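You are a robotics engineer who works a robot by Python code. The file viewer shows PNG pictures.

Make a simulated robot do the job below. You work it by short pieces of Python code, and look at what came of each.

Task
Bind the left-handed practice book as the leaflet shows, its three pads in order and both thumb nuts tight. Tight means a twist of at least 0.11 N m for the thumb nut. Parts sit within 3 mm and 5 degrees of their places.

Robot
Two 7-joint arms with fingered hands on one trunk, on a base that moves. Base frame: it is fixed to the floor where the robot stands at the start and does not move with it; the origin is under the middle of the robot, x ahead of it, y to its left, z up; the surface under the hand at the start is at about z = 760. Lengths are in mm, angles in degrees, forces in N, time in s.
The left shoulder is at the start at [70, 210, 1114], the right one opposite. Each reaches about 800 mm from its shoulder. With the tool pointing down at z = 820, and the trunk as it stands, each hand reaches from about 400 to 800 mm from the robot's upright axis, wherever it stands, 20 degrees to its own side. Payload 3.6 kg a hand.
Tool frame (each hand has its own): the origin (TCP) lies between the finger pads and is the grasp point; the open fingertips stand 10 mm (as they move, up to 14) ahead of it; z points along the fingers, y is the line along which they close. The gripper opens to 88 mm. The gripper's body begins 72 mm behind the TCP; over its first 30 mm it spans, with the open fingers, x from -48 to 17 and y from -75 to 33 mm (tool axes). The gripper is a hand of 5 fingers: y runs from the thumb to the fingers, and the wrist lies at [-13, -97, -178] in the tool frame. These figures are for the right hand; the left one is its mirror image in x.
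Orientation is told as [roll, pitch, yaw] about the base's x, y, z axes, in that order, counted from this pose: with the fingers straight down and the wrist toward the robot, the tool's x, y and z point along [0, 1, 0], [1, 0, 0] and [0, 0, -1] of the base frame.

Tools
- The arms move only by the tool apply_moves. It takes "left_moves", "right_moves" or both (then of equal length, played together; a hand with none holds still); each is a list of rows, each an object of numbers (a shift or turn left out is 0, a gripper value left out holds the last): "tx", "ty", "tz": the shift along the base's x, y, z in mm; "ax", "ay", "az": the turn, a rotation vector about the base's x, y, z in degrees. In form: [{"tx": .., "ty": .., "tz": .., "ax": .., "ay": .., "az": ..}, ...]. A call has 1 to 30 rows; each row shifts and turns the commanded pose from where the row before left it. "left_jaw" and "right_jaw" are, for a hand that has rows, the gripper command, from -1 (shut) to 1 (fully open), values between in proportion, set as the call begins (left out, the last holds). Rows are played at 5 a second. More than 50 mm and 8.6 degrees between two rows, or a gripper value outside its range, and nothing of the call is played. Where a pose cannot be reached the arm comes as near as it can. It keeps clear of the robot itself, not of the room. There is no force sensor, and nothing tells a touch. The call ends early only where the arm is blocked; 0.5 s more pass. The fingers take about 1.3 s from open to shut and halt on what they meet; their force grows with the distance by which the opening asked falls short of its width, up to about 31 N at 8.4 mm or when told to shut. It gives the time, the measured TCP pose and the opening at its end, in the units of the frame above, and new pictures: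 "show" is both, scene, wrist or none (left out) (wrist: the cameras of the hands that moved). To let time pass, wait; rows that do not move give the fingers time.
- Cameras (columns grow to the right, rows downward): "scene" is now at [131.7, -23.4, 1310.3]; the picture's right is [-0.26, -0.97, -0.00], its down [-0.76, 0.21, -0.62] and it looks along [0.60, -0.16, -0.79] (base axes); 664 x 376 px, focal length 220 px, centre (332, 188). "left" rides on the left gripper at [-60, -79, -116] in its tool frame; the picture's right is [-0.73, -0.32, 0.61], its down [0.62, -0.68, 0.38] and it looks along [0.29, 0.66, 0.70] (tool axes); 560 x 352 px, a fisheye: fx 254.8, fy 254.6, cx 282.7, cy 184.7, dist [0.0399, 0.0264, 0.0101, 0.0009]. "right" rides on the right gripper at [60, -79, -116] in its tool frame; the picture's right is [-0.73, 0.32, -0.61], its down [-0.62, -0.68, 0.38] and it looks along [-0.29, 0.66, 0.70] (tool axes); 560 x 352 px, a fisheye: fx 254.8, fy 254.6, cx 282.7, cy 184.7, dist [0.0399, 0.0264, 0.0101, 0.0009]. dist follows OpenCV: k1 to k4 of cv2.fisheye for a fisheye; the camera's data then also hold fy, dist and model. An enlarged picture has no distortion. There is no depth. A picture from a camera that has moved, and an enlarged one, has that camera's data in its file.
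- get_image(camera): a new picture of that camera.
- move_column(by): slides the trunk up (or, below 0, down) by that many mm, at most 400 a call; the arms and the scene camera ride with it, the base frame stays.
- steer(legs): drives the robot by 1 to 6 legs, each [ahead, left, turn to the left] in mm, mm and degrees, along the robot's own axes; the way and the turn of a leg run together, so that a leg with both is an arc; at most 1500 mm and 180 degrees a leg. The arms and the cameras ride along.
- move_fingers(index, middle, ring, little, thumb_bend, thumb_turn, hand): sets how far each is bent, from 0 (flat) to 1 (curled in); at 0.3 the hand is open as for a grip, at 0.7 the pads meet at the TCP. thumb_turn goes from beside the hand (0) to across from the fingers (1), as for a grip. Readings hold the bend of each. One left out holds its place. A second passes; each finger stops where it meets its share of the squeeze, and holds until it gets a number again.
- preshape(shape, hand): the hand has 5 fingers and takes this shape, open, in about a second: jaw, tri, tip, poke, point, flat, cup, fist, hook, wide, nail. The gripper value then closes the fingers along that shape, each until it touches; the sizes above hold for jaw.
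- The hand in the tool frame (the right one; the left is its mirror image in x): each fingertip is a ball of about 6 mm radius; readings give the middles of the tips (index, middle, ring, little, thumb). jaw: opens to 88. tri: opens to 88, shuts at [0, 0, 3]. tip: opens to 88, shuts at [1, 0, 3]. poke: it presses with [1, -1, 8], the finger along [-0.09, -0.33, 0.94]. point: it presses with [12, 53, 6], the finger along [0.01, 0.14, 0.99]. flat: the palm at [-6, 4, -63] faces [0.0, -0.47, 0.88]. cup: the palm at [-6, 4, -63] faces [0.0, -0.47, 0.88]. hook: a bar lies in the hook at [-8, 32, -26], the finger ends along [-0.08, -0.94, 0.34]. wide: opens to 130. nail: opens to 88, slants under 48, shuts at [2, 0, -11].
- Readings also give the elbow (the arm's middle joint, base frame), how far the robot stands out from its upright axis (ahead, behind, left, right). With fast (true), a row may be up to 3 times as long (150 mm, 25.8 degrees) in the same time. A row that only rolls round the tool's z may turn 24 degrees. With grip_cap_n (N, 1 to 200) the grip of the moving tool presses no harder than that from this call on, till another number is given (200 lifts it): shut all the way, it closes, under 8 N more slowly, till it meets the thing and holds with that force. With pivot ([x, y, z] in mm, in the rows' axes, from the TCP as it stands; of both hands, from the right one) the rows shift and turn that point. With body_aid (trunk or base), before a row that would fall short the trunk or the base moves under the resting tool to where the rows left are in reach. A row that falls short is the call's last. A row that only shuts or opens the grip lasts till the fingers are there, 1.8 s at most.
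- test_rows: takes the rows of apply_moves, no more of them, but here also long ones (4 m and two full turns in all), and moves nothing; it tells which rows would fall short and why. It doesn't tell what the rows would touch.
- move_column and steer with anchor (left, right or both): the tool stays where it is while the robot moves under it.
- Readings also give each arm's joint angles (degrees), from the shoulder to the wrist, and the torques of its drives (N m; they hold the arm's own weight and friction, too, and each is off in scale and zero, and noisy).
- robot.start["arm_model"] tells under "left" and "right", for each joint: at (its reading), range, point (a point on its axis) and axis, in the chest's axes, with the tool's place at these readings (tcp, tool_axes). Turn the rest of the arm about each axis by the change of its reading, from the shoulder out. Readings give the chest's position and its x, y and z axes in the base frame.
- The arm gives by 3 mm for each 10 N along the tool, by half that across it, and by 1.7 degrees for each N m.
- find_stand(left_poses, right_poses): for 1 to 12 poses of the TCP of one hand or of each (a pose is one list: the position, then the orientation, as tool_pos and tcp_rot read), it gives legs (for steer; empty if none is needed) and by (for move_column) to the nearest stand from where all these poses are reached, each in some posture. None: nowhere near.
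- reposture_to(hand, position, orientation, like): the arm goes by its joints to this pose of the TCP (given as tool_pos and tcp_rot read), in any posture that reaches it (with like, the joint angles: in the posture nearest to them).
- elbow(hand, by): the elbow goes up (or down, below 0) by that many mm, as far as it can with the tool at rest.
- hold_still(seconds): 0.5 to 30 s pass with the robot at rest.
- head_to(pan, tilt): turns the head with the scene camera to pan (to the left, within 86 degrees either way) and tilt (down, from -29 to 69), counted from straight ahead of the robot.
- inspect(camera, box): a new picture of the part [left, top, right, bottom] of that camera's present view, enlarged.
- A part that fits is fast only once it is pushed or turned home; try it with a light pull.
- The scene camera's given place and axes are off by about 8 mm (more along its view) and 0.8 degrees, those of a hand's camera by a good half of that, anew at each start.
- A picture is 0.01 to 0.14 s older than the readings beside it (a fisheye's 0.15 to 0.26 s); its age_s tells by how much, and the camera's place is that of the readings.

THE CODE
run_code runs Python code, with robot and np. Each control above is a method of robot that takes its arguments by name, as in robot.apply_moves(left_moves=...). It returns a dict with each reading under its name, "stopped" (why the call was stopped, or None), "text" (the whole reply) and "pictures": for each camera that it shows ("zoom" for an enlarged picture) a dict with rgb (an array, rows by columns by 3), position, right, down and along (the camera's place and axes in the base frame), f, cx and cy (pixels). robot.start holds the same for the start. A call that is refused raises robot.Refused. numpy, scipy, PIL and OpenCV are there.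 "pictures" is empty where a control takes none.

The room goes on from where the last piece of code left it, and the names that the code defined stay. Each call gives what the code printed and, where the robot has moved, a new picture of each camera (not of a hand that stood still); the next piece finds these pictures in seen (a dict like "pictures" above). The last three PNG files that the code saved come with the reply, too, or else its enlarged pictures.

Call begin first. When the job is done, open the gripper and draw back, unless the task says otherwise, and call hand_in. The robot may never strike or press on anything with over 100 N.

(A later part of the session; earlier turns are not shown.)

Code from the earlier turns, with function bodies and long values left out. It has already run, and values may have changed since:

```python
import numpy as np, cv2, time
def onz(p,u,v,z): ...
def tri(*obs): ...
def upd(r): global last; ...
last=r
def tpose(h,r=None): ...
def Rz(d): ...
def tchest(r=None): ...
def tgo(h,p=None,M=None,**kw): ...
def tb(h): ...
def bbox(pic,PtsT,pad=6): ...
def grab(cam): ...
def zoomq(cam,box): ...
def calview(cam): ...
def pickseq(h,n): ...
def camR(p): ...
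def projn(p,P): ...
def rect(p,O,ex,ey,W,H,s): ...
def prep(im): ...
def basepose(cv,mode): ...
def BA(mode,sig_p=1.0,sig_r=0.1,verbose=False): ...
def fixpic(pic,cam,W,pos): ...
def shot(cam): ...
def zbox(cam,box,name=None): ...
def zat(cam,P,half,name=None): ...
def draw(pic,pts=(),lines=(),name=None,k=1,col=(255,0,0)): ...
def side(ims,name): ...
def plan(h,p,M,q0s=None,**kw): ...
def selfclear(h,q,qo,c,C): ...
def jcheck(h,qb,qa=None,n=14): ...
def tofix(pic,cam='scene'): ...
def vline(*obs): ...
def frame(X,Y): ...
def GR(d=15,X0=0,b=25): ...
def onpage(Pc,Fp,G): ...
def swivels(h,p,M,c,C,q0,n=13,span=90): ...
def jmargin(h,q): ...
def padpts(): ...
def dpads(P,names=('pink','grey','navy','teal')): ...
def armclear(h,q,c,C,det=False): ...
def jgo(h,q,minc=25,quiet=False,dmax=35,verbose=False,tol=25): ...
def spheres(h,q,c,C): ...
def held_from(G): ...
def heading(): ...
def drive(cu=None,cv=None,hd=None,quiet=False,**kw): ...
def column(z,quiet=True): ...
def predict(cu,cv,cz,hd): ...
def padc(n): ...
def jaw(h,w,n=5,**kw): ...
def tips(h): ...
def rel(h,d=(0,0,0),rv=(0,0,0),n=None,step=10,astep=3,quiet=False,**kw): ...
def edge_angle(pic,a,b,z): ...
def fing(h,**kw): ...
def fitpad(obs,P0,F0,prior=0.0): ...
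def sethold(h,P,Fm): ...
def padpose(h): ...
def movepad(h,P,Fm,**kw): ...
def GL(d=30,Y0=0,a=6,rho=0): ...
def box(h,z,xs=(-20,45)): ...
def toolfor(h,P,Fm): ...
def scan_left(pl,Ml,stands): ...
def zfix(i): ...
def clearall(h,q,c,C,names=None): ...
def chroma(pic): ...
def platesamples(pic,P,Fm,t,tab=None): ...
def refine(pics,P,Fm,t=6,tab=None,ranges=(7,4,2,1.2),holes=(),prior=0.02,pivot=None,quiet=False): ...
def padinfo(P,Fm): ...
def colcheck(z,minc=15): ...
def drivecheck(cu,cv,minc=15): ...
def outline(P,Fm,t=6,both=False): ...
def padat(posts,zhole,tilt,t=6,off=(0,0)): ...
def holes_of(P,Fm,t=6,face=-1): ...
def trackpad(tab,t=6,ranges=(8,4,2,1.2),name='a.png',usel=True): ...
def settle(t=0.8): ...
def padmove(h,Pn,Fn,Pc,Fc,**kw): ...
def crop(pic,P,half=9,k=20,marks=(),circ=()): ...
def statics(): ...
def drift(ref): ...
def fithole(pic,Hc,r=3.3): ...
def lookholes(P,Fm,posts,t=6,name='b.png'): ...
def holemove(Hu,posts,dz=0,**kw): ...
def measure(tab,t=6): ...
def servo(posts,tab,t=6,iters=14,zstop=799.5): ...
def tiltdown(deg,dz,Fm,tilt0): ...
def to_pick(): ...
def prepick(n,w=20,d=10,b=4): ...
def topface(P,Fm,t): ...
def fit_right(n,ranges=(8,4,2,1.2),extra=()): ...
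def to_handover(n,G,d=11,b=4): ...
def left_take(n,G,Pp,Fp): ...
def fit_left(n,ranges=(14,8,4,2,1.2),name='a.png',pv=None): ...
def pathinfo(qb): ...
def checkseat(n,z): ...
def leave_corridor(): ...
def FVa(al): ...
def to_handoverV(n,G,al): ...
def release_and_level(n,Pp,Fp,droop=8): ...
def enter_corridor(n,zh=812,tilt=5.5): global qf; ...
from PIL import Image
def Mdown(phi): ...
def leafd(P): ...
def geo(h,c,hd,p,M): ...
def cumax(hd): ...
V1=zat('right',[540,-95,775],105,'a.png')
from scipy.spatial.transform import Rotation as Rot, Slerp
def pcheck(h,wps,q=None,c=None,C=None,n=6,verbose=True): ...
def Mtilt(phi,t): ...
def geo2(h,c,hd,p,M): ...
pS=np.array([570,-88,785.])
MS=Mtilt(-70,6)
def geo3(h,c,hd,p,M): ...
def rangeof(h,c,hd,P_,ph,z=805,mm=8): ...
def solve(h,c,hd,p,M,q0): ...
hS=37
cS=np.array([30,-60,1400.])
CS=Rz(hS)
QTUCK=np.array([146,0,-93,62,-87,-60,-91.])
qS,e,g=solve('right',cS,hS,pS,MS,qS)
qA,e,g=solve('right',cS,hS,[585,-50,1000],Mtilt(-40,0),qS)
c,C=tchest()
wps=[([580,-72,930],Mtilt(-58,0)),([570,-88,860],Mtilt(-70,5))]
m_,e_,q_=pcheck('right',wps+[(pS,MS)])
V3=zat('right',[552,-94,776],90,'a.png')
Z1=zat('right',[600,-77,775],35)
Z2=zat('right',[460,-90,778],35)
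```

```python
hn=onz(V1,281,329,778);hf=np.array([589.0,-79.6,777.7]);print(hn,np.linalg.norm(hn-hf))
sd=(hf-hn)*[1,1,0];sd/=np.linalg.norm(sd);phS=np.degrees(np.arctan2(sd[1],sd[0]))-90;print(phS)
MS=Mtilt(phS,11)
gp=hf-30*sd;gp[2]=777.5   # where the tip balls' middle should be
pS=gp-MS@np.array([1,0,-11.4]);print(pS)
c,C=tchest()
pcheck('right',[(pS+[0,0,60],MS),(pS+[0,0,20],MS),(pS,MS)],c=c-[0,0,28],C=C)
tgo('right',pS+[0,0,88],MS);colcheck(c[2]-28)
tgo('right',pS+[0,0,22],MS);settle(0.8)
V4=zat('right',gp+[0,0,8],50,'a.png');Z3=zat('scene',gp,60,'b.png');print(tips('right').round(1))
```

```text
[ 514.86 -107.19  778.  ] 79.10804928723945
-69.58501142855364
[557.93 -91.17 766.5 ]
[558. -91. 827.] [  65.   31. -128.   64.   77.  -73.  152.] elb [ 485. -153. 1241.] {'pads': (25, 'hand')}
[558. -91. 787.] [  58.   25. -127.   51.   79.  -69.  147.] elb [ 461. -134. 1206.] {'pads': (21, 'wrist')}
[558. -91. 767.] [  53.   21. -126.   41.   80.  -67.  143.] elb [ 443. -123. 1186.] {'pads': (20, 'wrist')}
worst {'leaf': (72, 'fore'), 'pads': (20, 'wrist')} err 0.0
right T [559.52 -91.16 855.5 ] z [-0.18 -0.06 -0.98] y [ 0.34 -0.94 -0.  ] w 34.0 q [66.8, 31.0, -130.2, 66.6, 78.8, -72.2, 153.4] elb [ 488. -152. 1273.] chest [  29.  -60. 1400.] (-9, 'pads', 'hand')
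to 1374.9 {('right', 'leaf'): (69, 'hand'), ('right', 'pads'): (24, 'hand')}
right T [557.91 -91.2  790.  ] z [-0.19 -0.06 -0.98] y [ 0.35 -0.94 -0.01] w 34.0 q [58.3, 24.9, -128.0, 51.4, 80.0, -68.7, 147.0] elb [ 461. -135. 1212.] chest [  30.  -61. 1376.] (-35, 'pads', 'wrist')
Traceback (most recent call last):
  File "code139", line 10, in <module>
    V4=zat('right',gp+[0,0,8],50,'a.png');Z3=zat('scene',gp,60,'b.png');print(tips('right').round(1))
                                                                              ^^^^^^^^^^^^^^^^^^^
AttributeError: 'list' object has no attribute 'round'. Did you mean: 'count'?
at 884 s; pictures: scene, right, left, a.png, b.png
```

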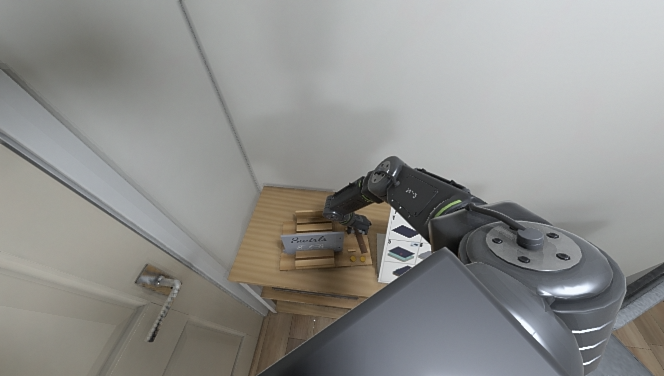

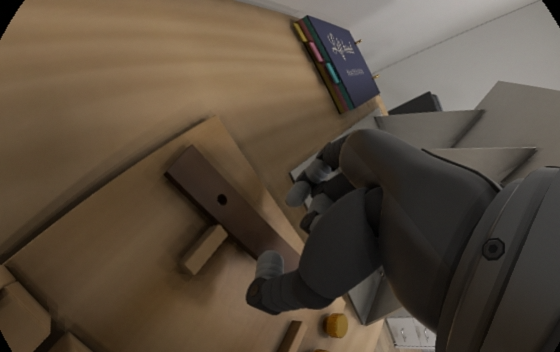

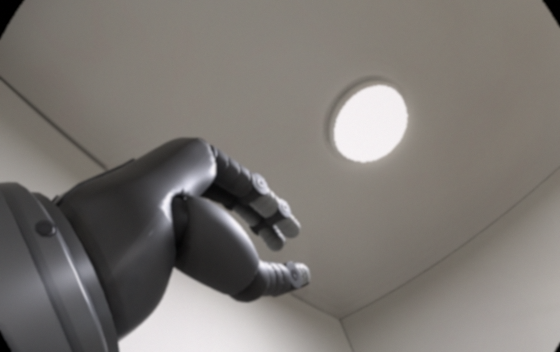

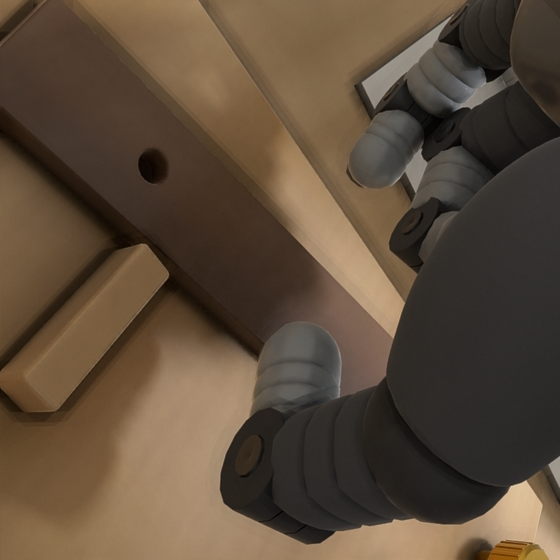

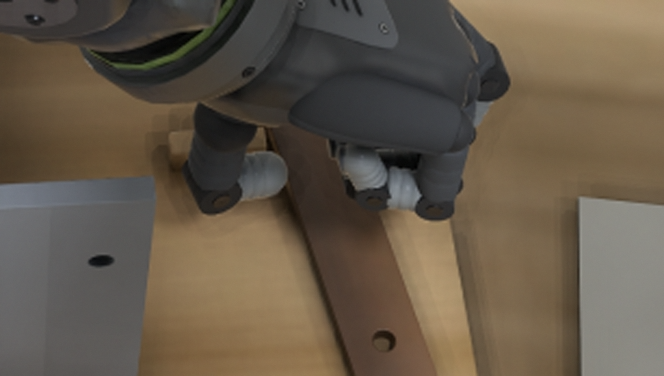

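```python
print(onz(V4,152,166,777.7).round(1),tri((V3,232,193),(V4,152,166),(V2,303,286)))
T_=np.array(tips('right'));print(T_.round(1))
print([np.round(projn(V4,T_[i])) for i in (0,4)])
sn=np.array([-sd[1],sd[0],0]);print('lateral of tips',[(T_[i]-hf)@sn for i in (0,4)])
def st(h='right'):
    p,M=tpose(h);print(p.round(1),'tq',np.round(last[h+'_joint torques'],1),'tips',np.array(last[h+'_fingertips'])[[0,4]].tolist())
st()
rel('right',[0,0,-15],n=3,quiet=True);settle(0.6);st()
for i in range(3):
    rel('right',[0,0,-2.5],n=1,quiet=True);settle(0.6);st()
V5=zat('right',gp+[0,0,3],40,'a.png');Z3=zat('scene',gp,60,'b.png')
```

```text
[589.9 -78.4 777.7] (array([589.33, -80.12, 776.13]), [0.46, 0.56, 0.5])
[[ 569.3 -111.7  800.6]
 [ 557.8  -88.6  829.6]
 [ 545.5  -90.3  840.9]
 [ 536.8  -92.1  847.3]
 [ 553.1  -69.   801.4]]
[array([380., 156.]), array([307., 356.])]
lateral of tips [np.float64(-23.19264763136034), np.float64(22.50350947910445)]
[558.  -91.4 789.9] tq [11.7  2.7  1.7 -0.9 -0.2 -0.6 -0. ] tips [[1.2, 22.9, -11.3], [0.9, -22.8, -11.8]]
[559.6 -91.4 774. ] tq [11.9  3.   1.5 -1.  -0.2 -0.6 -0. ] tips [[1.2, 22.9, -11.3], [0.9, -22.8, -11.8]]
[558.2 -91.2 770.9] tq [11.5  2.4  1.4 -1.  -0.2 -0.5 -0. ] tips [[1.2, 22.9, -11.3], [0.9, -22.8, -11.8]]
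[559.1 -89.9 769.1] tq [11.6  2.8  1.3 -1.1 -0.2 -0.5 -0. ] tips [[1.2, 22.9, -11.3], [0.9, -22.8, -11.8]]
[557.9 -89.  767.4] tq [11.6  2.7  1.3 -1.1 -0.3 -0.4 -0. ] tips [[1.2, 22.9, -11.3], [0.9, -22.8, -11.8]]
at 889 s; pictures: scene, right, a.png, b.png
```

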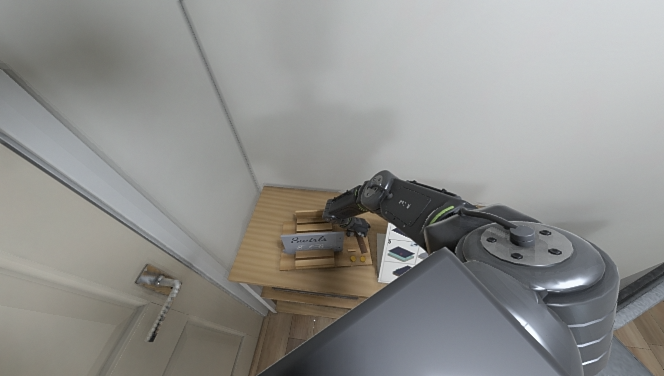

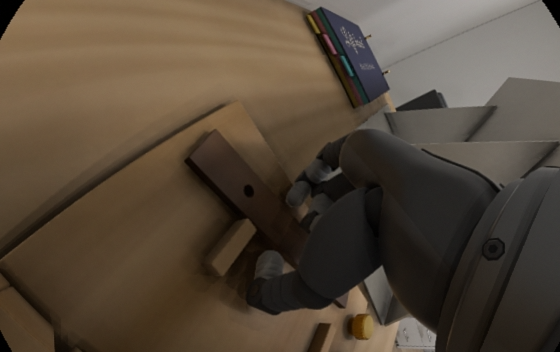

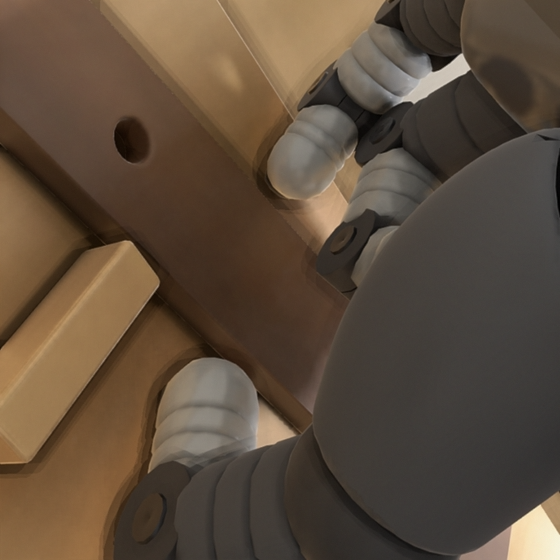

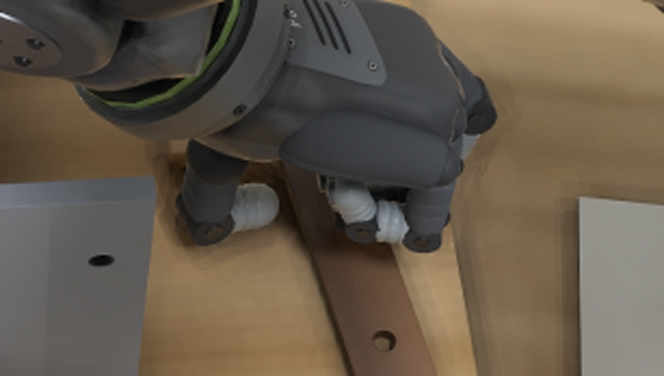

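```python
for i in range(3):
    rel('right',[0,0,-1.5],n=1,quiet=True);settle(0.6);st()
    z_=zat('right',gp+[0,0,3],40); print('   hole',onz(z_,*projn(z_,hf),777).round(1)) if 0 else None
    if i==0: za=z_
side([za['rgb'],z_['rgb']],'a.png')
```

```text
[559.9 -90.1 766.3] tq [10.2  1.8  1.4 -0.5  0.  -0.1 -0. ] tips [[1.2, 22.9, -11.3], [0.9, -22.8, -11.8]]
[560.2 -90.2 766.3] tq [10.1  1.6  1.4 -1.1 -0.2  0.5 -0. ] tips [[0.9, 21.1, -10.6], [0.9, -22.8, -11.8]]
[559.6 -90.7 765.2] tq [ 9.5  1.6  1.1 -1.  -0.3  1.1 -0. ] tips [[0.3, 23.1, -11.3], [0.9, -22.8, -11.8]]
at 893 s; pictures: scene, a.png
```

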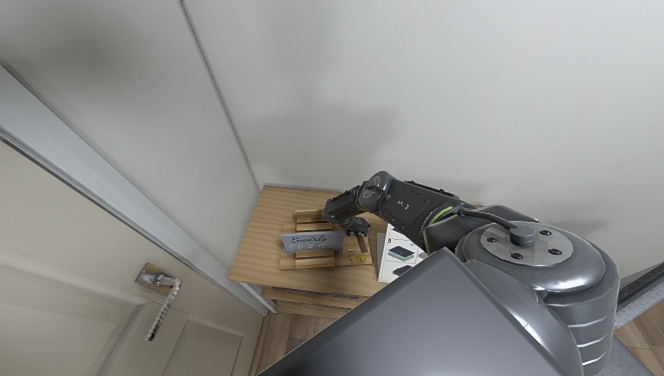

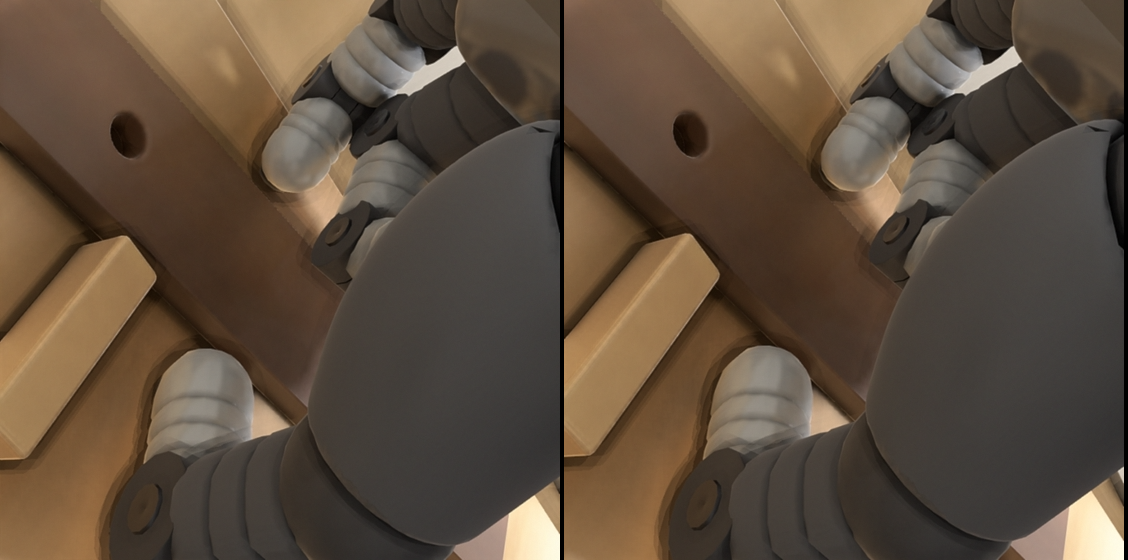

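```python
rel('right',[0,0,1.8],n=1,quiet=True);settle(0.5);st()
upd(robot.apply_moves(right_moves=[{}]*8,right_jaw=-1,grip_cap_n=6));settle(0.6);st();print(last['right_grip_width'])
za=zat('right',gp+[0,0,3],45)
rel('right',[0,0,16],n=4,quiet=True);settle(0.6);st();print(last['right_grip_width'])
zb=zat('right',gp+[0,0,19],45);side([za['rgb'],zb['rgb']],'a.png');Z3=zat('scene',gp,90,'b.png')
```

```text
[559.8 -90.3 767.2] tq [ 9.8  2.6  1.1 -1.2 -0.3  0.5 -0. ] tips [[1.3, 22.8, -9.4], [0.9, -22.8, -11.8]]
[561.3 -90.4 766.3] tq [10.4  1.9  1.4 -0.8 -0.1  0.  -0. ] tips [[2.0, 16.2, -10.9], [1.5, -16.8, -11.7]]
20.8
[559.1 -89.6 780.1] tq [11.4  2.1  1.6 -1.1 -0.2 -0.6 -0. ] tips [[2.2, 16.1, -9.5], [1.5, -16.8, -11.7]]
19.4
at 899 s; pictures: scene, right, a.png, b.png
```

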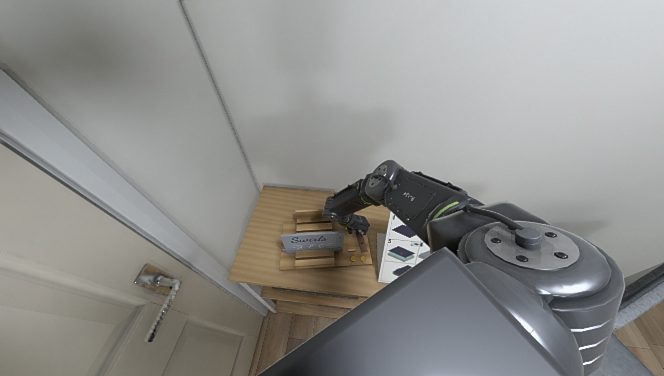

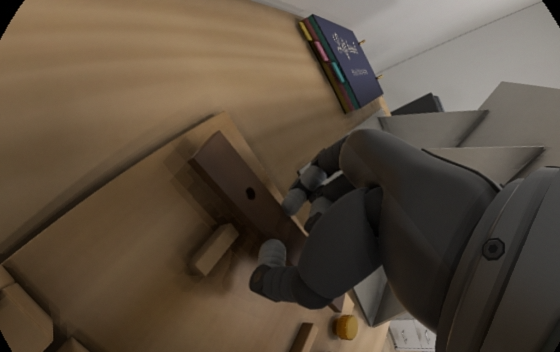

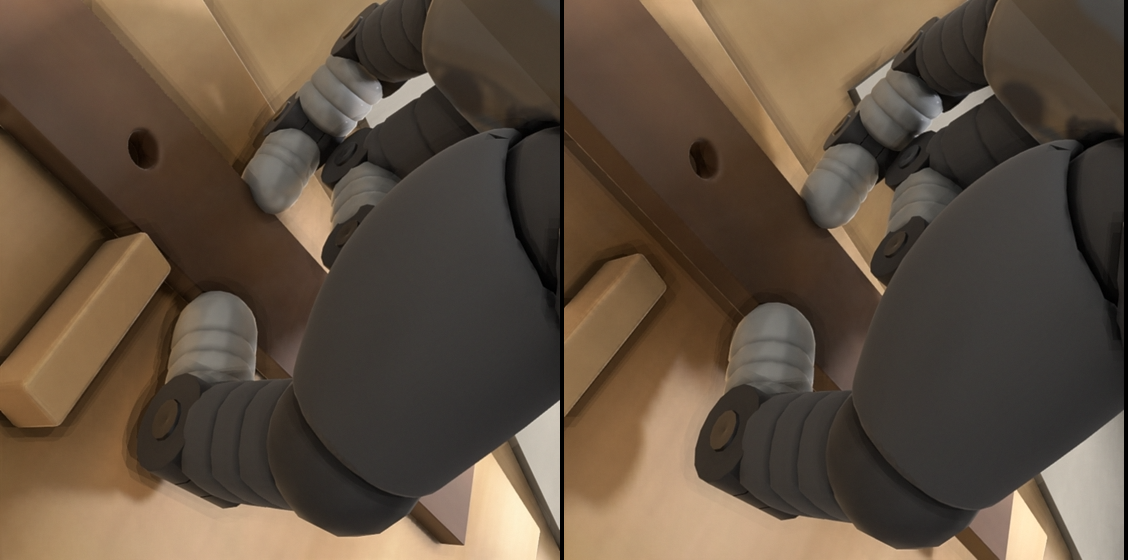

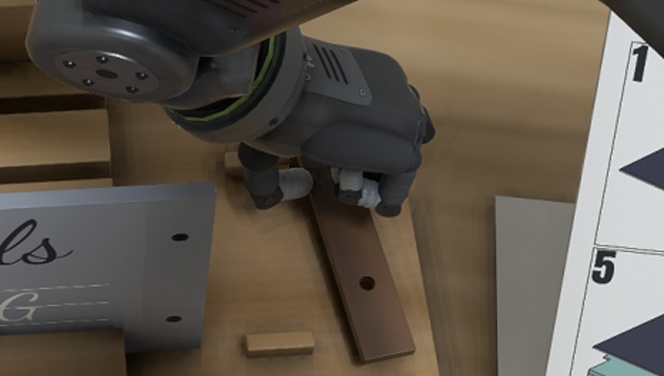

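```python
rel('right',[0,0,60],step=8,quiet=True);settle(0.8);st()
p,M=tpose('right')
# strip frame in the tool: origin top centre, x toward the far end
FS0=np.c_[sd,sn,[0,0,1]]; 
pg=np.array([560.2,-90.3,766.5]);Mg=MS
SC=Mg.T@((hf-40*sd)*[1,1,0]+[0,0,776.8]-pg);SF=Mg.T@FS0
def strip(pm=None):
    p,M=pm or tpose('right'); return p+M@SC,M@SF
SPT={'fl':[74,11,0],'fr':[74,-11,0],'nl':[-74,11,0],'nr':[-74,-11,0],'hf':[40,0,0],'hn':[-40,0,0]}
def spt(k,PF=None):
    P,F=PF or strip(); return P+F@np.array(SPT[k],float)
def drawstrip(pic,name=None,extra=()):
    P,F=strip();cs=[spt(k) for k in('fl','fr','nr','nl')]
    L=[(cs[i],cs[(i+1)%4]) for i in range(4)]
    im=pic['rgb'].copy()
    import cv2
    def pl(pts,col):
        uv=np.array([projn(pic,x) for x in pts]); cv2.polylines(im,[np.round(uv*16).astype(np.int32)],False,col,1,cv2.LINE_AA,4)
    for a,b in L: pl([a+(b-a)*t for t in np.linspace(0,1,12)],(0,255,0))
    for k in('hf','hn'): pl([spt(k)+F@np.array([3.3*np.cos(t),3.3*np.sin(t),0]) for t in np.linspace(0,2*np.pi,25)],(0,255,0))
    for x in extra: pl([np.array(x)+[1.5*np.cos(t),1.5*np.sin(t),0] for t in np.linspace(0,2*np.pi,15)],(255,0,0))
    if name: Image.fromarray(im).save(name)
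    return im
A1=zat('right',(spt('hf')+spt('fl')+spt('fr'))/3,30);A2=zat('right',(spt('nl')+spt('nr'))/2,30)
side([drawstrip(A1),drawstrip(A2)],'a.png');side([A1['rgb'],A2['rgb']],'b.png');A3=zat('scene',strip()[0],90);drawstrip(A3,'c.png')
```

```text
[558.4 -91.1 840.8] tq [11.9  2.1  2.5 -0.4 -0.2 -0.6 -0. ] tips [[1.9, 15.9, -10.6], [1.5, -16.8, -11.7]]
at 902 s; pictures: scene, right, a.png, b.png, c.png
```

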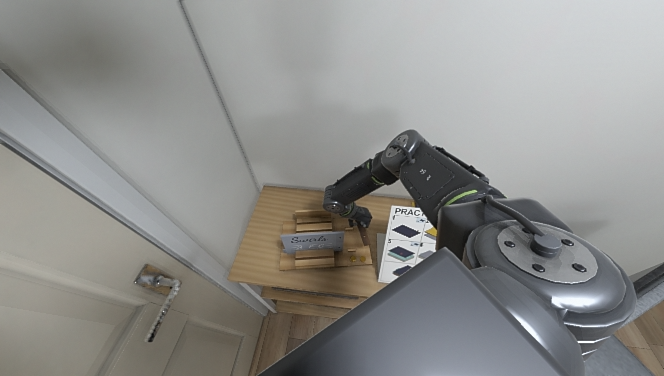

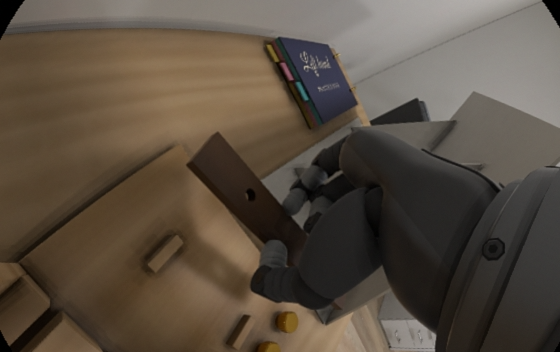

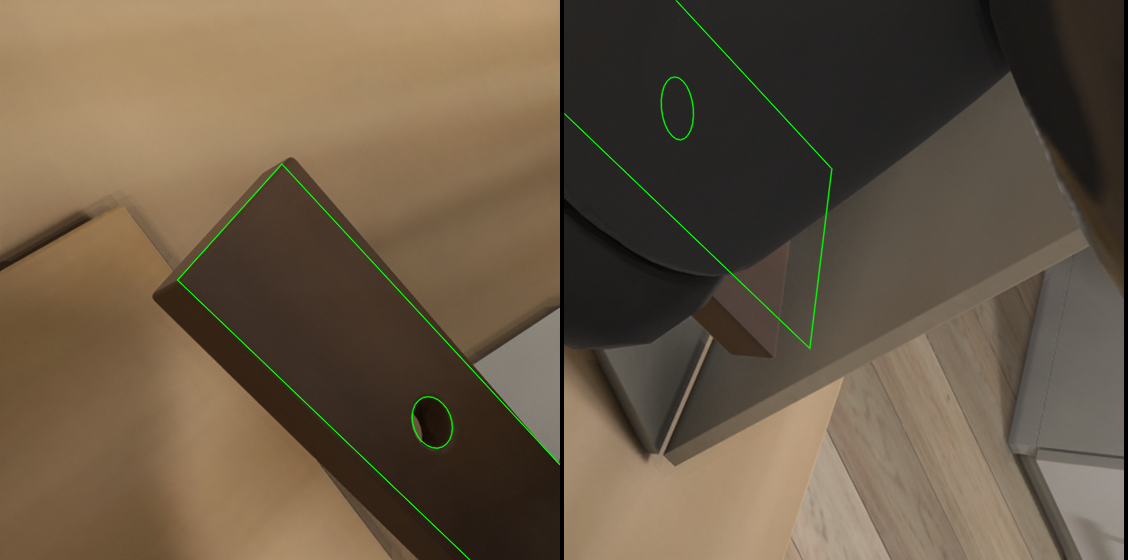

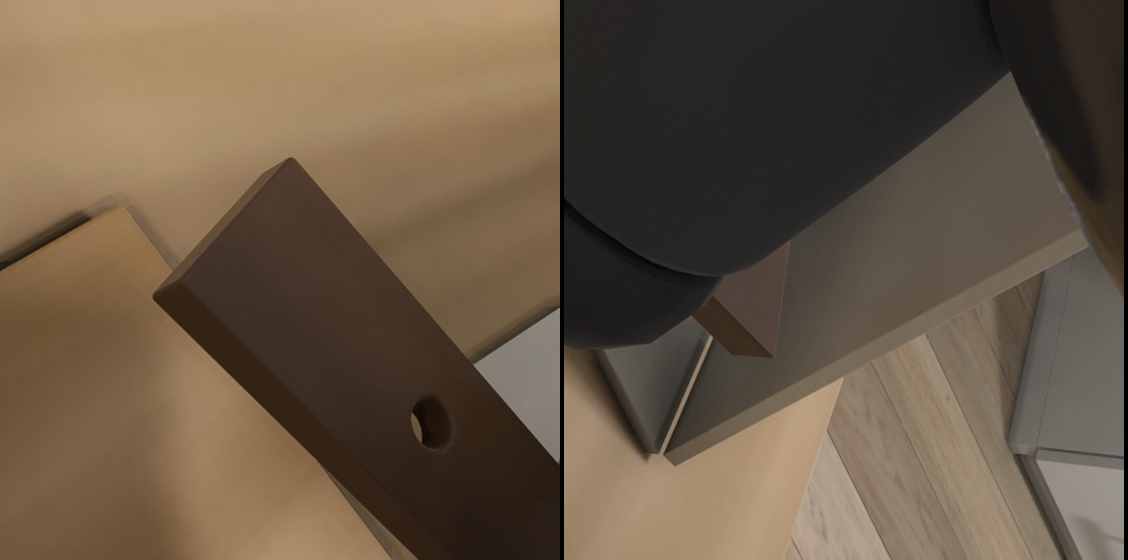

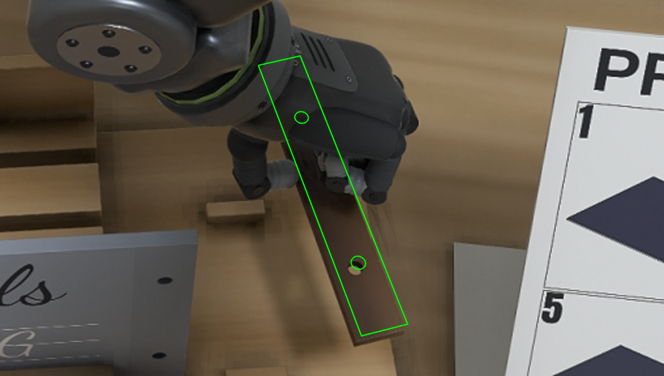

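```python
from scipy.optimize import least_squares
SPT.update(flb=[74,11,-6],nlb=[-74,11,-6])
def fitstrip(obs,apply=True,prior=0.3):
    global SC,SF
    P0,F0=strip()
    def pose(x): return P0+x[:3],Rot.from_rotvec(np.radians(x[3:6])).as_matrix()@F0
    def f(x):
        PF=pose(x);r=[]
        for pic,k,u,v in obs: r+=list(np.array(projn(pic,spt(k,PF)))-[u,v])
        return np.r_[r,prior*x]
    s=least_squares(f,np.zeros(6));P,F=pose(s.x)
    print('res',s.fun[:-6].round(1),'d',s.x.round(1))
    if apply:
        p,M=tpose('right');SC=M.T@(P-p);SF=M.T@F
    print('strip',P.round(1),'yaw',np.degrees(np.arctan2(F[1,0],F[0,0])).round(1),'pitch',np.degrees(np.arcsin(F[2,0])).round(1),'roll',np.degrees(np.arcsin(F[2,1])).round(1))
fitstrip([(A1,'fl',183,281),(A1,'fr',292,158),(A1,'hf',433,422),(A1,'flb',153,297),(A2,'nl',210,357),(A2,'nlb',169,354)])
upd(robot.apply_moves(right_moves=[{}]*5,right_jaw=-1,grip_cap_n=10));settle(3);st();print(last['right_grip_width'])
def lookstrip(name='a.png'):
    global A1,A2
    A1=zat('right',(spt('hf')+spt('fl')+spt('fr'))/3,30);A2=zat('right',(spt('nl')+spt('nr'))/2,30)
    side([drawstrip(A1),drawstrip(A2)],name)
lookstrip()
```

```text
res [-0.7 -2.  -0.2  2.4  0.8  3.9 -0.  -2.7  2.4  1.2 -2.1 -2.2] d [-0.5  0.8 -0.9 -1.1 -2.7 -0.4]
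strip [549.3 -93.6 850.2] yaw 20.5 pitch 1.7 roll -2.0
[558.4 -91.1 840.8] tq [11.8  2.4  2.6 -0.3 -0.2 -0.6 -0. ] tips [[1.4, 15.2, -9.9], [0.5, -17.0, -11.5]]
18.8
at 906 s; pictures: scene, a.png
```

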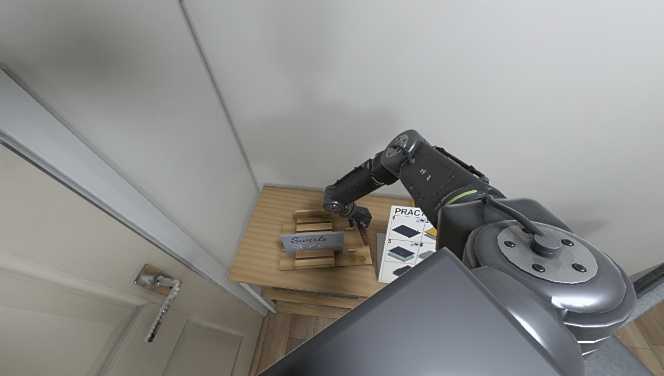

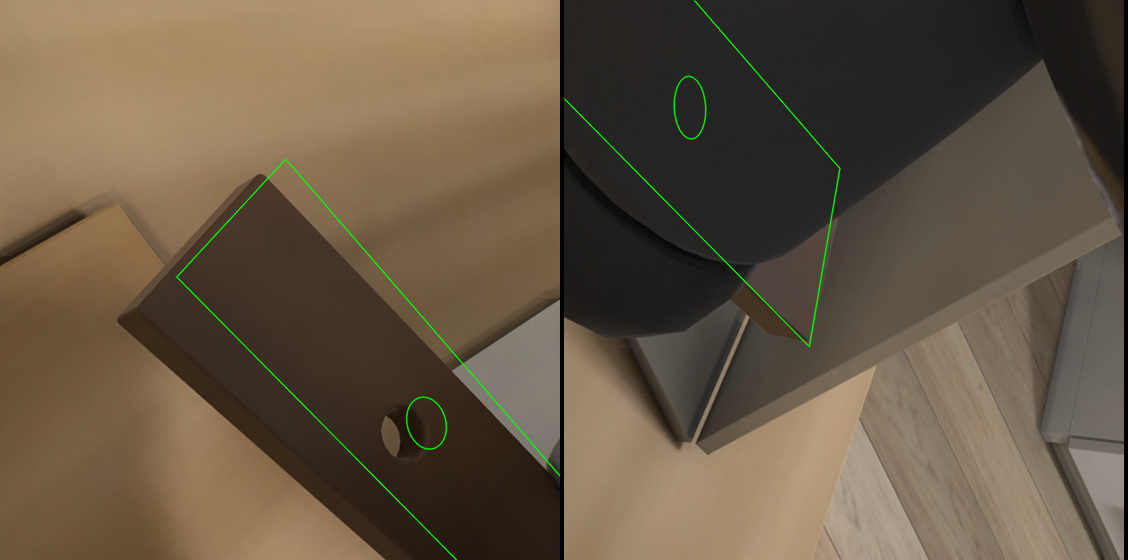

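```python
fitstrip([(A1,'fl',139,306),(A1,'fr',262,175),(A1,'hf',404,432),(A1,'flb',118,320),(A2,'nl',242,342),(A2,'nlb',200,329)])
rel('right',[0,0,-50],step=8,quiet=True);settle(1.0);st()
lookstrip('a.png');settle(4);lookstrip('b.png');st();A3=zat('scene',strip()[0],90);drawstrip(A3,'c.png');print(last['right_grip_width'])
```

```text
res [ 0.1 -0.2 -1.4  1.6  0.7  4.   0.3 -4.1  0.5 -0.6 -0.1 -0.1] d [-0.3  0.6 -1.8 -8.2 -0.8  0.8]
strip [549.  -93.  848.4] yaw 21.4 pitch -0.5 roll -10.0
[559.4 -90.3 791.2] tq [11.8  2.7  1.8 -0.8 -0.2 -0.6 -0. ] tips [[1.4, 15.2, -9.9], [1.8, -17.0, -11.3]]
[559.4 -90.3 791.2] tq [11.7  2.6  1.8 -0.8 -0.2 -0.5 -0. ] tips [[1.4, 15.2, -9.9], [1.8, -17.0, -11.3]]
18.8
at 913 s; pictures: scene, right, a.png, b.png, c.png
```

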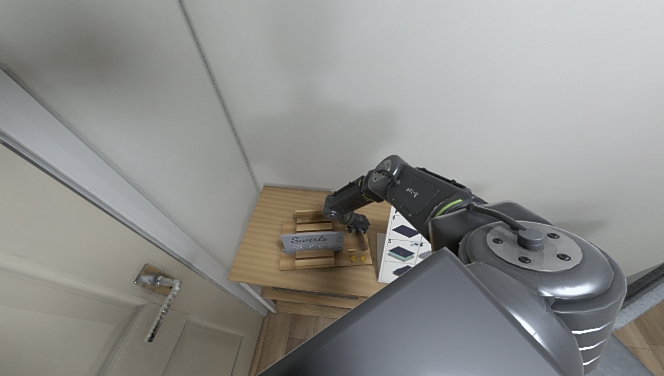

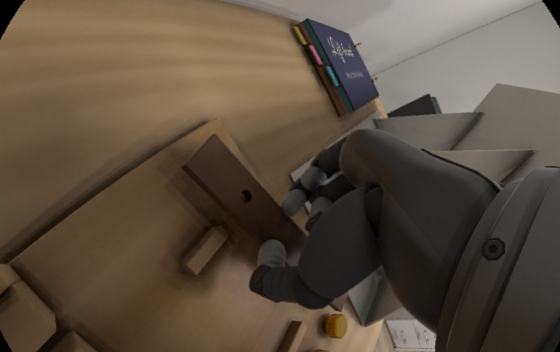

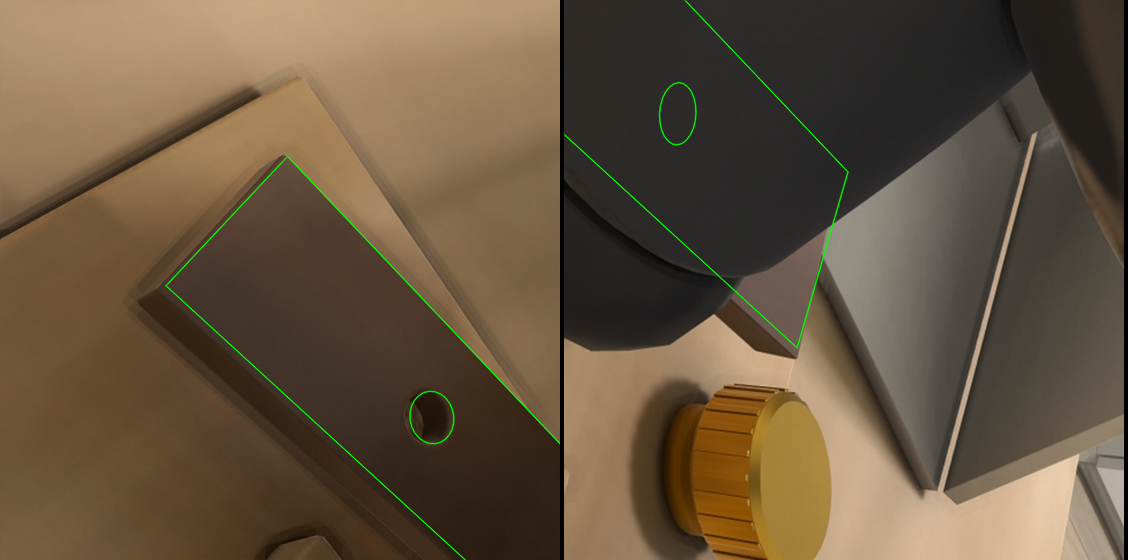

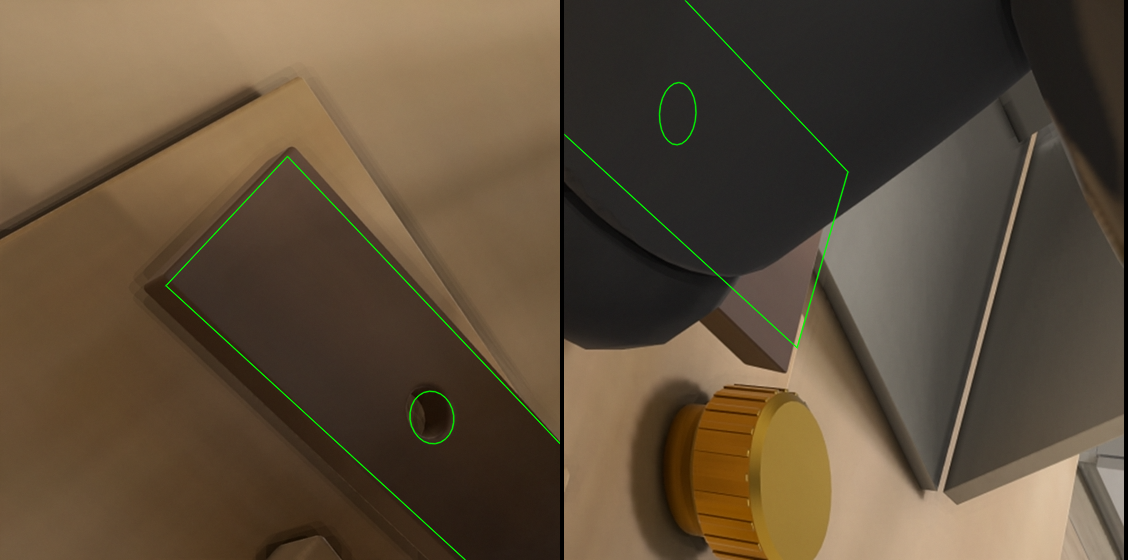

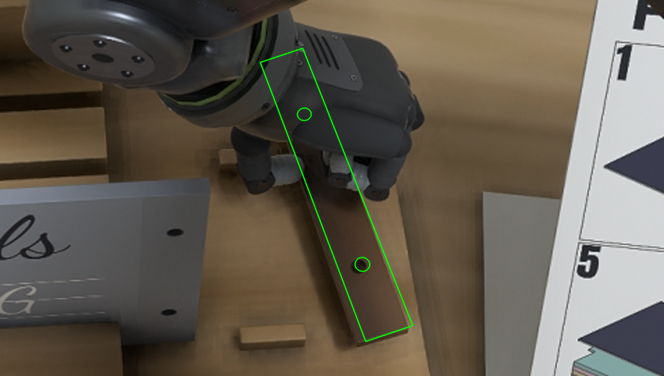

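```python
print('far rest',tri((V3,223,238),(V4,141,243)),tri((V3,238,254),(V4,169,272)),tri((V3,148,316),(V4,1,376)),tri((V3,168,332),(V4,25,411)))
print('far rest V1',[onz(V1,*x,779).round(1) for x in [(240,113),(232,127),(299,151),(290,166)]])
print('near rest V1',[onz(V1,*x,779).round(1) for x in [(133,284),(124,298),(199,325),(191,340)]])
print('near rest V3',[onz(V3,*x,779).round(1) for x in [(393,406),(406,420),(350,496),(363,505)]])
c,C=tchest()
for name,p_,M_ in (('rests',[559,-62,785],Mtilt(-76,4)),('edge',[650,-62,776],Mtilt(-65,0))):
    for hd,cv in ((37,-60),(45,-50),(52,-60)):
        for cz in (1320,1360,1400):
            cc=np.array([30,cv,cz]);r_=solve('right',cc,hd,p_,M_,qS)
            if r_: print(name,hd,cv,cz,r_[0].round(),r_[2]['m'],r_[2]['d'],{k:v for k,v in clearall('right',r_[0],cc,Rz(hd)).items() if v[0]<50})
```

```text
far rest (array([578.78, -68.98, 776.36]), [0.47, 0.47]) (array([572.  , -68.91, 779.35]), [0.66, 0.66]) (array([572.2 , -41.72, 764.26]), [0.6, 0.6]) (array([561.79, -46.05, 753.91]), [0.49, 0.49])
far rest V1 [array([576.3, -39.3, 779. ]), array([568.4, -40.8, 779. ]), array([582.4, -67.8, 779. ]), array([573.6, -69. , 779. ])]
near rest V1 [array([487.2, -54.1, 779. ]), array([480.8, -55.1, 779. ]), array([492.6, -82. , 779. ]), array([486. , -83.3, 779. ])]
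near rest V3 [array([490.2, -83. , 779. ]), array([482.3, -84.1, 779. ]), array([484.2, -53.9, 779. ]), array([478.2, -55.5, 779. ])]
rests 37 -60 1320 [  69.   27. -134.   67.   81.  -71.  165.] 11 529 {'pads': (12, 'hand')}
rests 37 -60 1360 [  62.   23. -131.   55.   82.  -68.  160.] 13 557 {'pads': (12, 'hand')}
rests 37 -60 1400 [  52.   16. -129.   36.   84.  -66.  152.] 16 586 {'pads': (12, 'hand')}
rests 45 -50 1320 [  70.   39. -135.   76.   79.  -68.  170.] 14 506 {'pads': (12, 'hand')}
rests 45 -50 1360 [  62.   35. -132.   65.   80.  -65.  167.] 17 535 {'pads': (12, 'hand')}
rests 45 -50 1400 [  54.   29. -129.   50.   82.  -62.  161.] 19 565 {'pads': (12, 'hand')}
rests 52 -60 1320 [  57.   52. -114.   80.   68.  -76.  170.] 15 494 {'pads': (12, 'hand')}
rests 52 -60 1360 [  59.   43. -128.   69.   77.  -65.  170.] 17 524 {'pads': (12, 'hand')}
rests 52 -60 1400 [  53.   36. -129.   56.   82.  -60.  165.] 20 555 {'pads': (12, 'hand')}
edge 37 -60 1320 [  63.   25. -128.   47.   74.  -65.  145.] 17 571 {}
edge 45 -50 1320 [  64.   39. -129.   59.   72.  -63.  153.] 20 548 {}
edge 45 -50 1360 [  61.   27. -145.   43.   90.  -52.  148.] 24 576 {}
edge 52 -60 1320 [  70.   42. -145.   64.   81.  -54.  159.] 22 537 {}
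edge 52 -60 1360 [  61.   35. -145.   50.   88.  -50.  153.] 26 565 {}
at 913 s; pictures: none, as the robot has not moved
```

```python
P,F=strip();p,M=tpose('right')
tgtP=np.array([616.5,-72.5]);d=np.r_[tgtP-P[:2],0];print(d)
c,C=tchest()
m_,e_,q_=pcheck('right',[(p+[0,0,55],M)]);m2,e2,q_=pcheck('right',[(p+d+[0,0,5],M),(p+d+[0,0,-24],M)],q=q_,c=c-[0,0,50],C=C)
assert min(m_,m2)>10 and max(e_,e2)<1
rel('right',[0,0,55],step=10,quiet=True);column(c[2]-50)
rel('right',d,step=10);settle(0.6)
lookstrip('a.png');A3=zat('scene',strip()[0],110);drawstrip(A3,'c.png');V6=zat('right',strip()[0],70);drawstrip(V6,'b.png',extra=[(637.8,-113.1,770)])
```

```text
[66.47 19.6   0.  ]
[559. -90. 846.] [  68.   33. -129.   69.   78.  -75.  153.] elb [ 493. -159. 1257.] {'pads': (28, 'hand')}
worst {'leaf': (74, 'hand'), 'pads': (24, 'wrist')} err 0.0
[626. -71. 796.] [  64.   25. -125.   44.   83.  -74.  135.] elb [ 476. -122. 1184.] {}
[626. -71. 767.] [  57.   18. -123.   28.   85.  -72.  128.] elb [ 447.  -99. 1149.] {}
worst {'leaf': (65, 'fore'), 'pads': (35, 'wrist'), 'wall': (67, 'cam')} err 0.0
right T [625.67 -70.43 797.2 ] z [-0.19 -0.07 -0.98] y [ 0.35 -0.94  0.  ] w 18.6 q [64.8, 25.1, -125.5, 45.0, 83.2, -74.4, 135.4] elb [ 475. -123. 1186.] chest [  29.  -60. 1324.] (-29, 'pads', 'hand')
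at 919 s; pictures: scene, right, left, a.png, c.png, b.png
```

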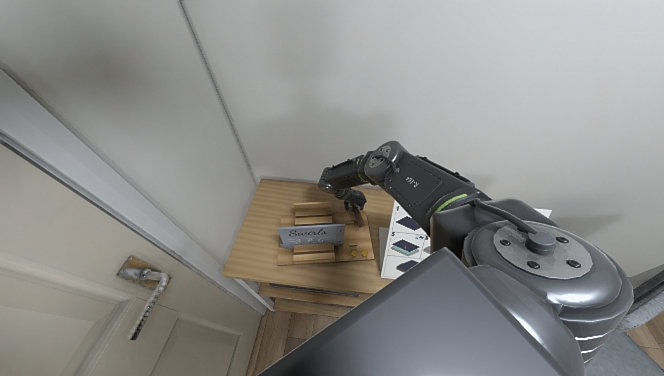

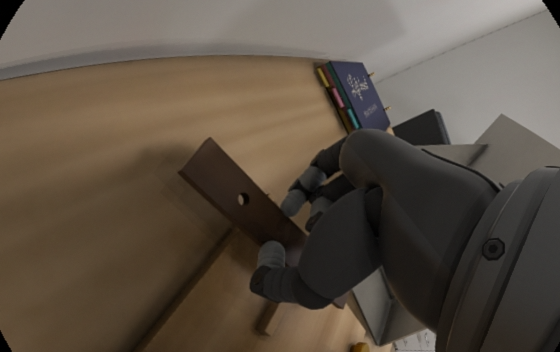

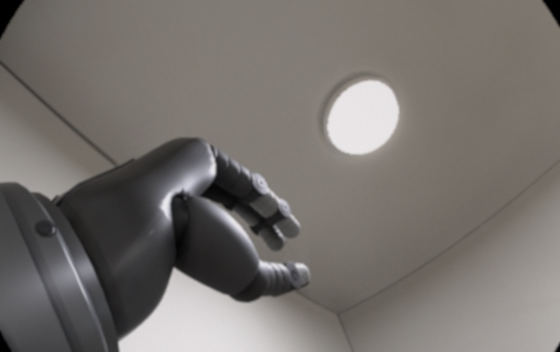

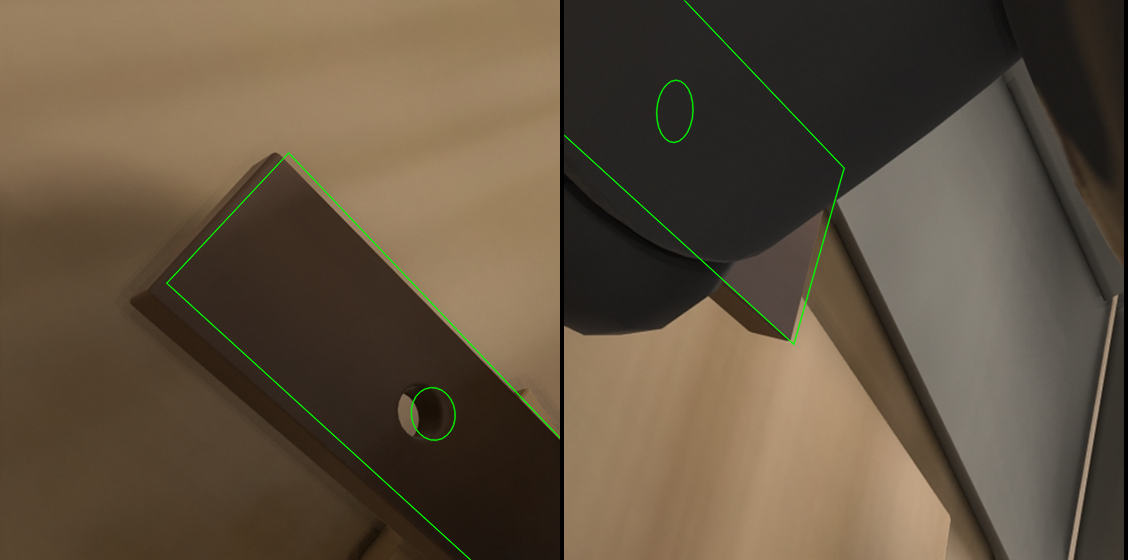

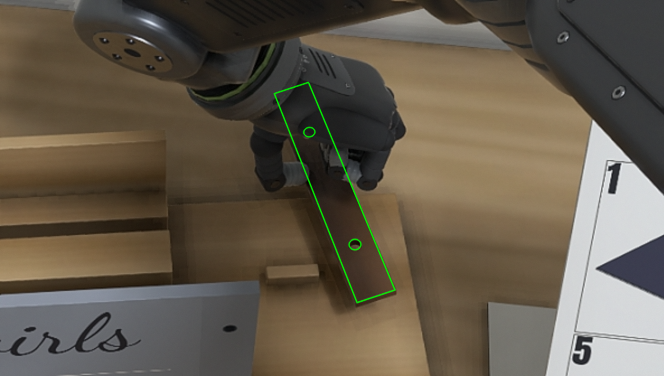

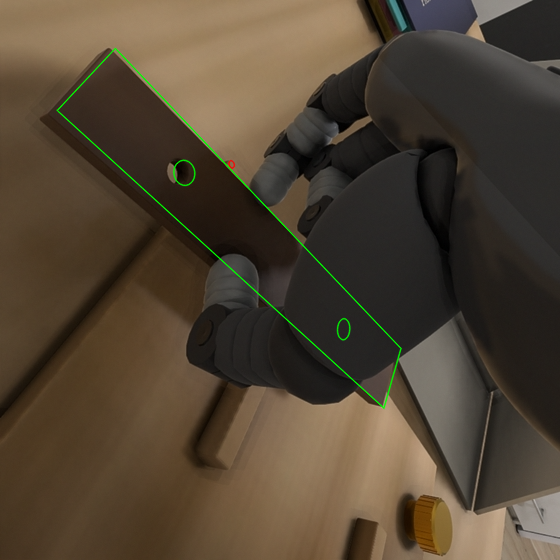

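```python
c,C=tchest();column(c[2]-20);settle(0.5);st()
for i in range(5):
    if tpose('right')[0][2]<768.3: break
    rel('right',[0,0,-2.3],n=1,quiet=True);settle(0.6);st()
    if last['right_joint torques'][5]>-0.2: break
V6=zat('right',strip()[0],70);drawstrip(V6,'a.png')
```

```text
[626.  -70.3 777.1] tq [13.6  2.8  1.8 -1.4 -0.3 -0.5 -0. ] tips [[2.3, 14.5, -11.1], [1.9, -18.3, -11.3]]
[626.6 -69.7 773.6] tq [13.5  2.6  1.8 -1.5 -0.3 -0.5 -0. ] tips [[1.7, 14.7, -9.0], [2.1, -17.4, -10.4]]
[625.7 -68.8 773. ] tq [13.   2.1  1.8 -1.7 -0.3 -0.5  0. ] tips [[1.7, 14.7, -9.0], [2.1, -17.4, -10.4]]
[625.4 -68.9 769.3] tq [13.   2.5  1.7 -1.4 -0.3 -0.4 -0. ] tips [[1.7, 14.7, -9.0], [2.1, -17.4, -10.4]]
[624.9 -68.5 768.6] tq [11.8  2.1  1.7 -1.2 -0.1 -0.2 -0. ] tips [[2.2, 15.8, -9.8], [2.0, -16.4, -11.0]]
[624.9 -68.4 768.3] tq [ 9.8  1.4  1.5 -0.4  0.1  0.4 -0. ] tips [[2.2, 15.8, -9.8], [2.0, -16.4, -11.0]]
at 926 s; pictures: scene, right, left, a.png
```

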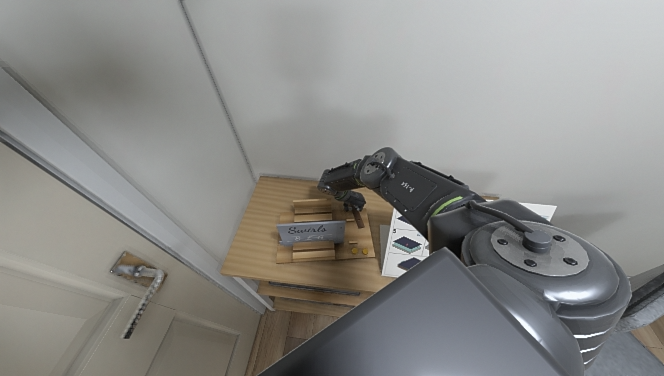

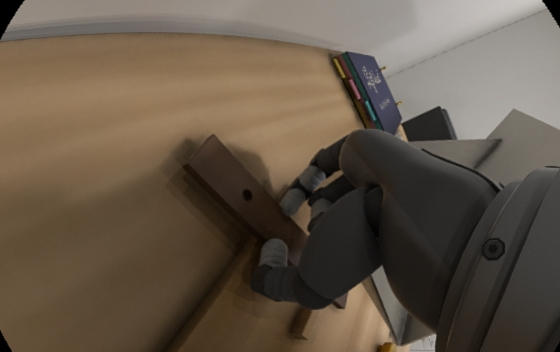

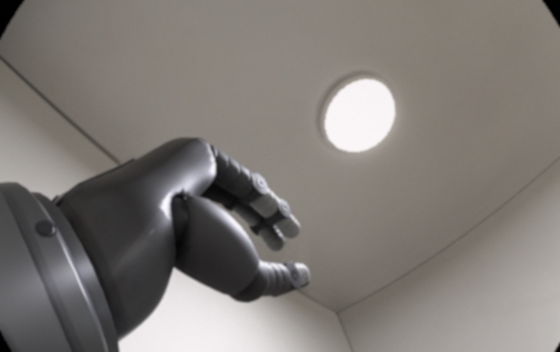

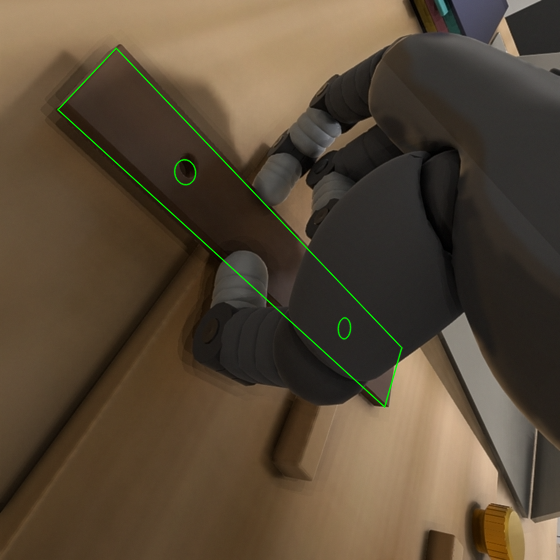

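```python
rel('right',[0,0,1.5],n=1,quiet=True)
jaw('right',36,n=6);settle(0.4)
V6=zat('right',[630,-67,776],70)
rel('right',[0,0,40],step=10,quiet=True);settle(0.7)
V7=zat('right',[630,-67,776],70);side([V6['rgb'],V7['rgb']],'a.png');A3=zat('scene',[615,-72,776],100,'b.png')
```

```text
right width 36.8 [[0.7, 24.1, -11.1], [-6.8, -3.2, -40.2], [-21.4, -5.9, -45.7], [-30.0, -7.2, -52.5], [0.8, -24.4, -11.7]]
Traceback (most recent call last):
  File "code149", line 2, in <module>
    jaw('right',36,n=6);settle(0.4)
                        ~~~~~~^^^^^
Refused: 0.4 is not a number from 0.5 to 30
at 929 s; pictures: scene, right
```

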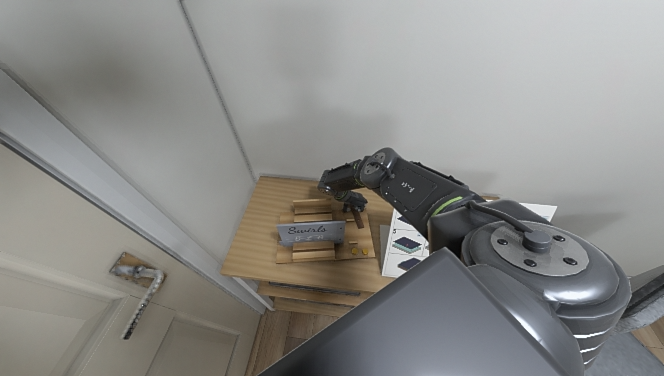

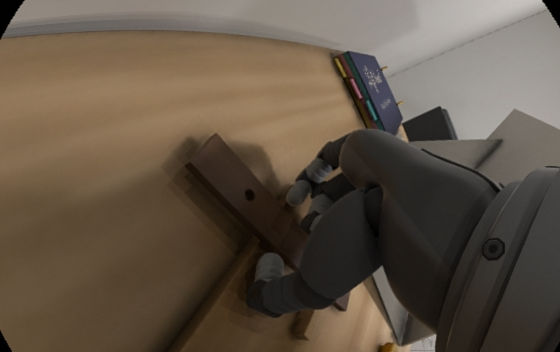

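```python
V6=zat('right',[630,-67,776],70)
rel('right',[0,0,48],step=10,quiet=True)
upd(robot.preshape(shape='tri',hand='right'));jaw('right',38,n=6);settle(0.6)
V7=zat('right',[630,-67,776],70);side([V6['rgb'],V7['rgb']],'a.png');A3=zat('scene',[615,-72,776],100,'b.png')
```

```text
right width 37.8 [[6.7, 25.1, 3.1], [-8.8, 24.9, 2.4], [-21.5, -6.5, -47.6], [-30.8, -7.3, -51.6], [0.3, -26.2, 1.9]]
at 935 s; pictures: scene, right, a.png, b.png
```

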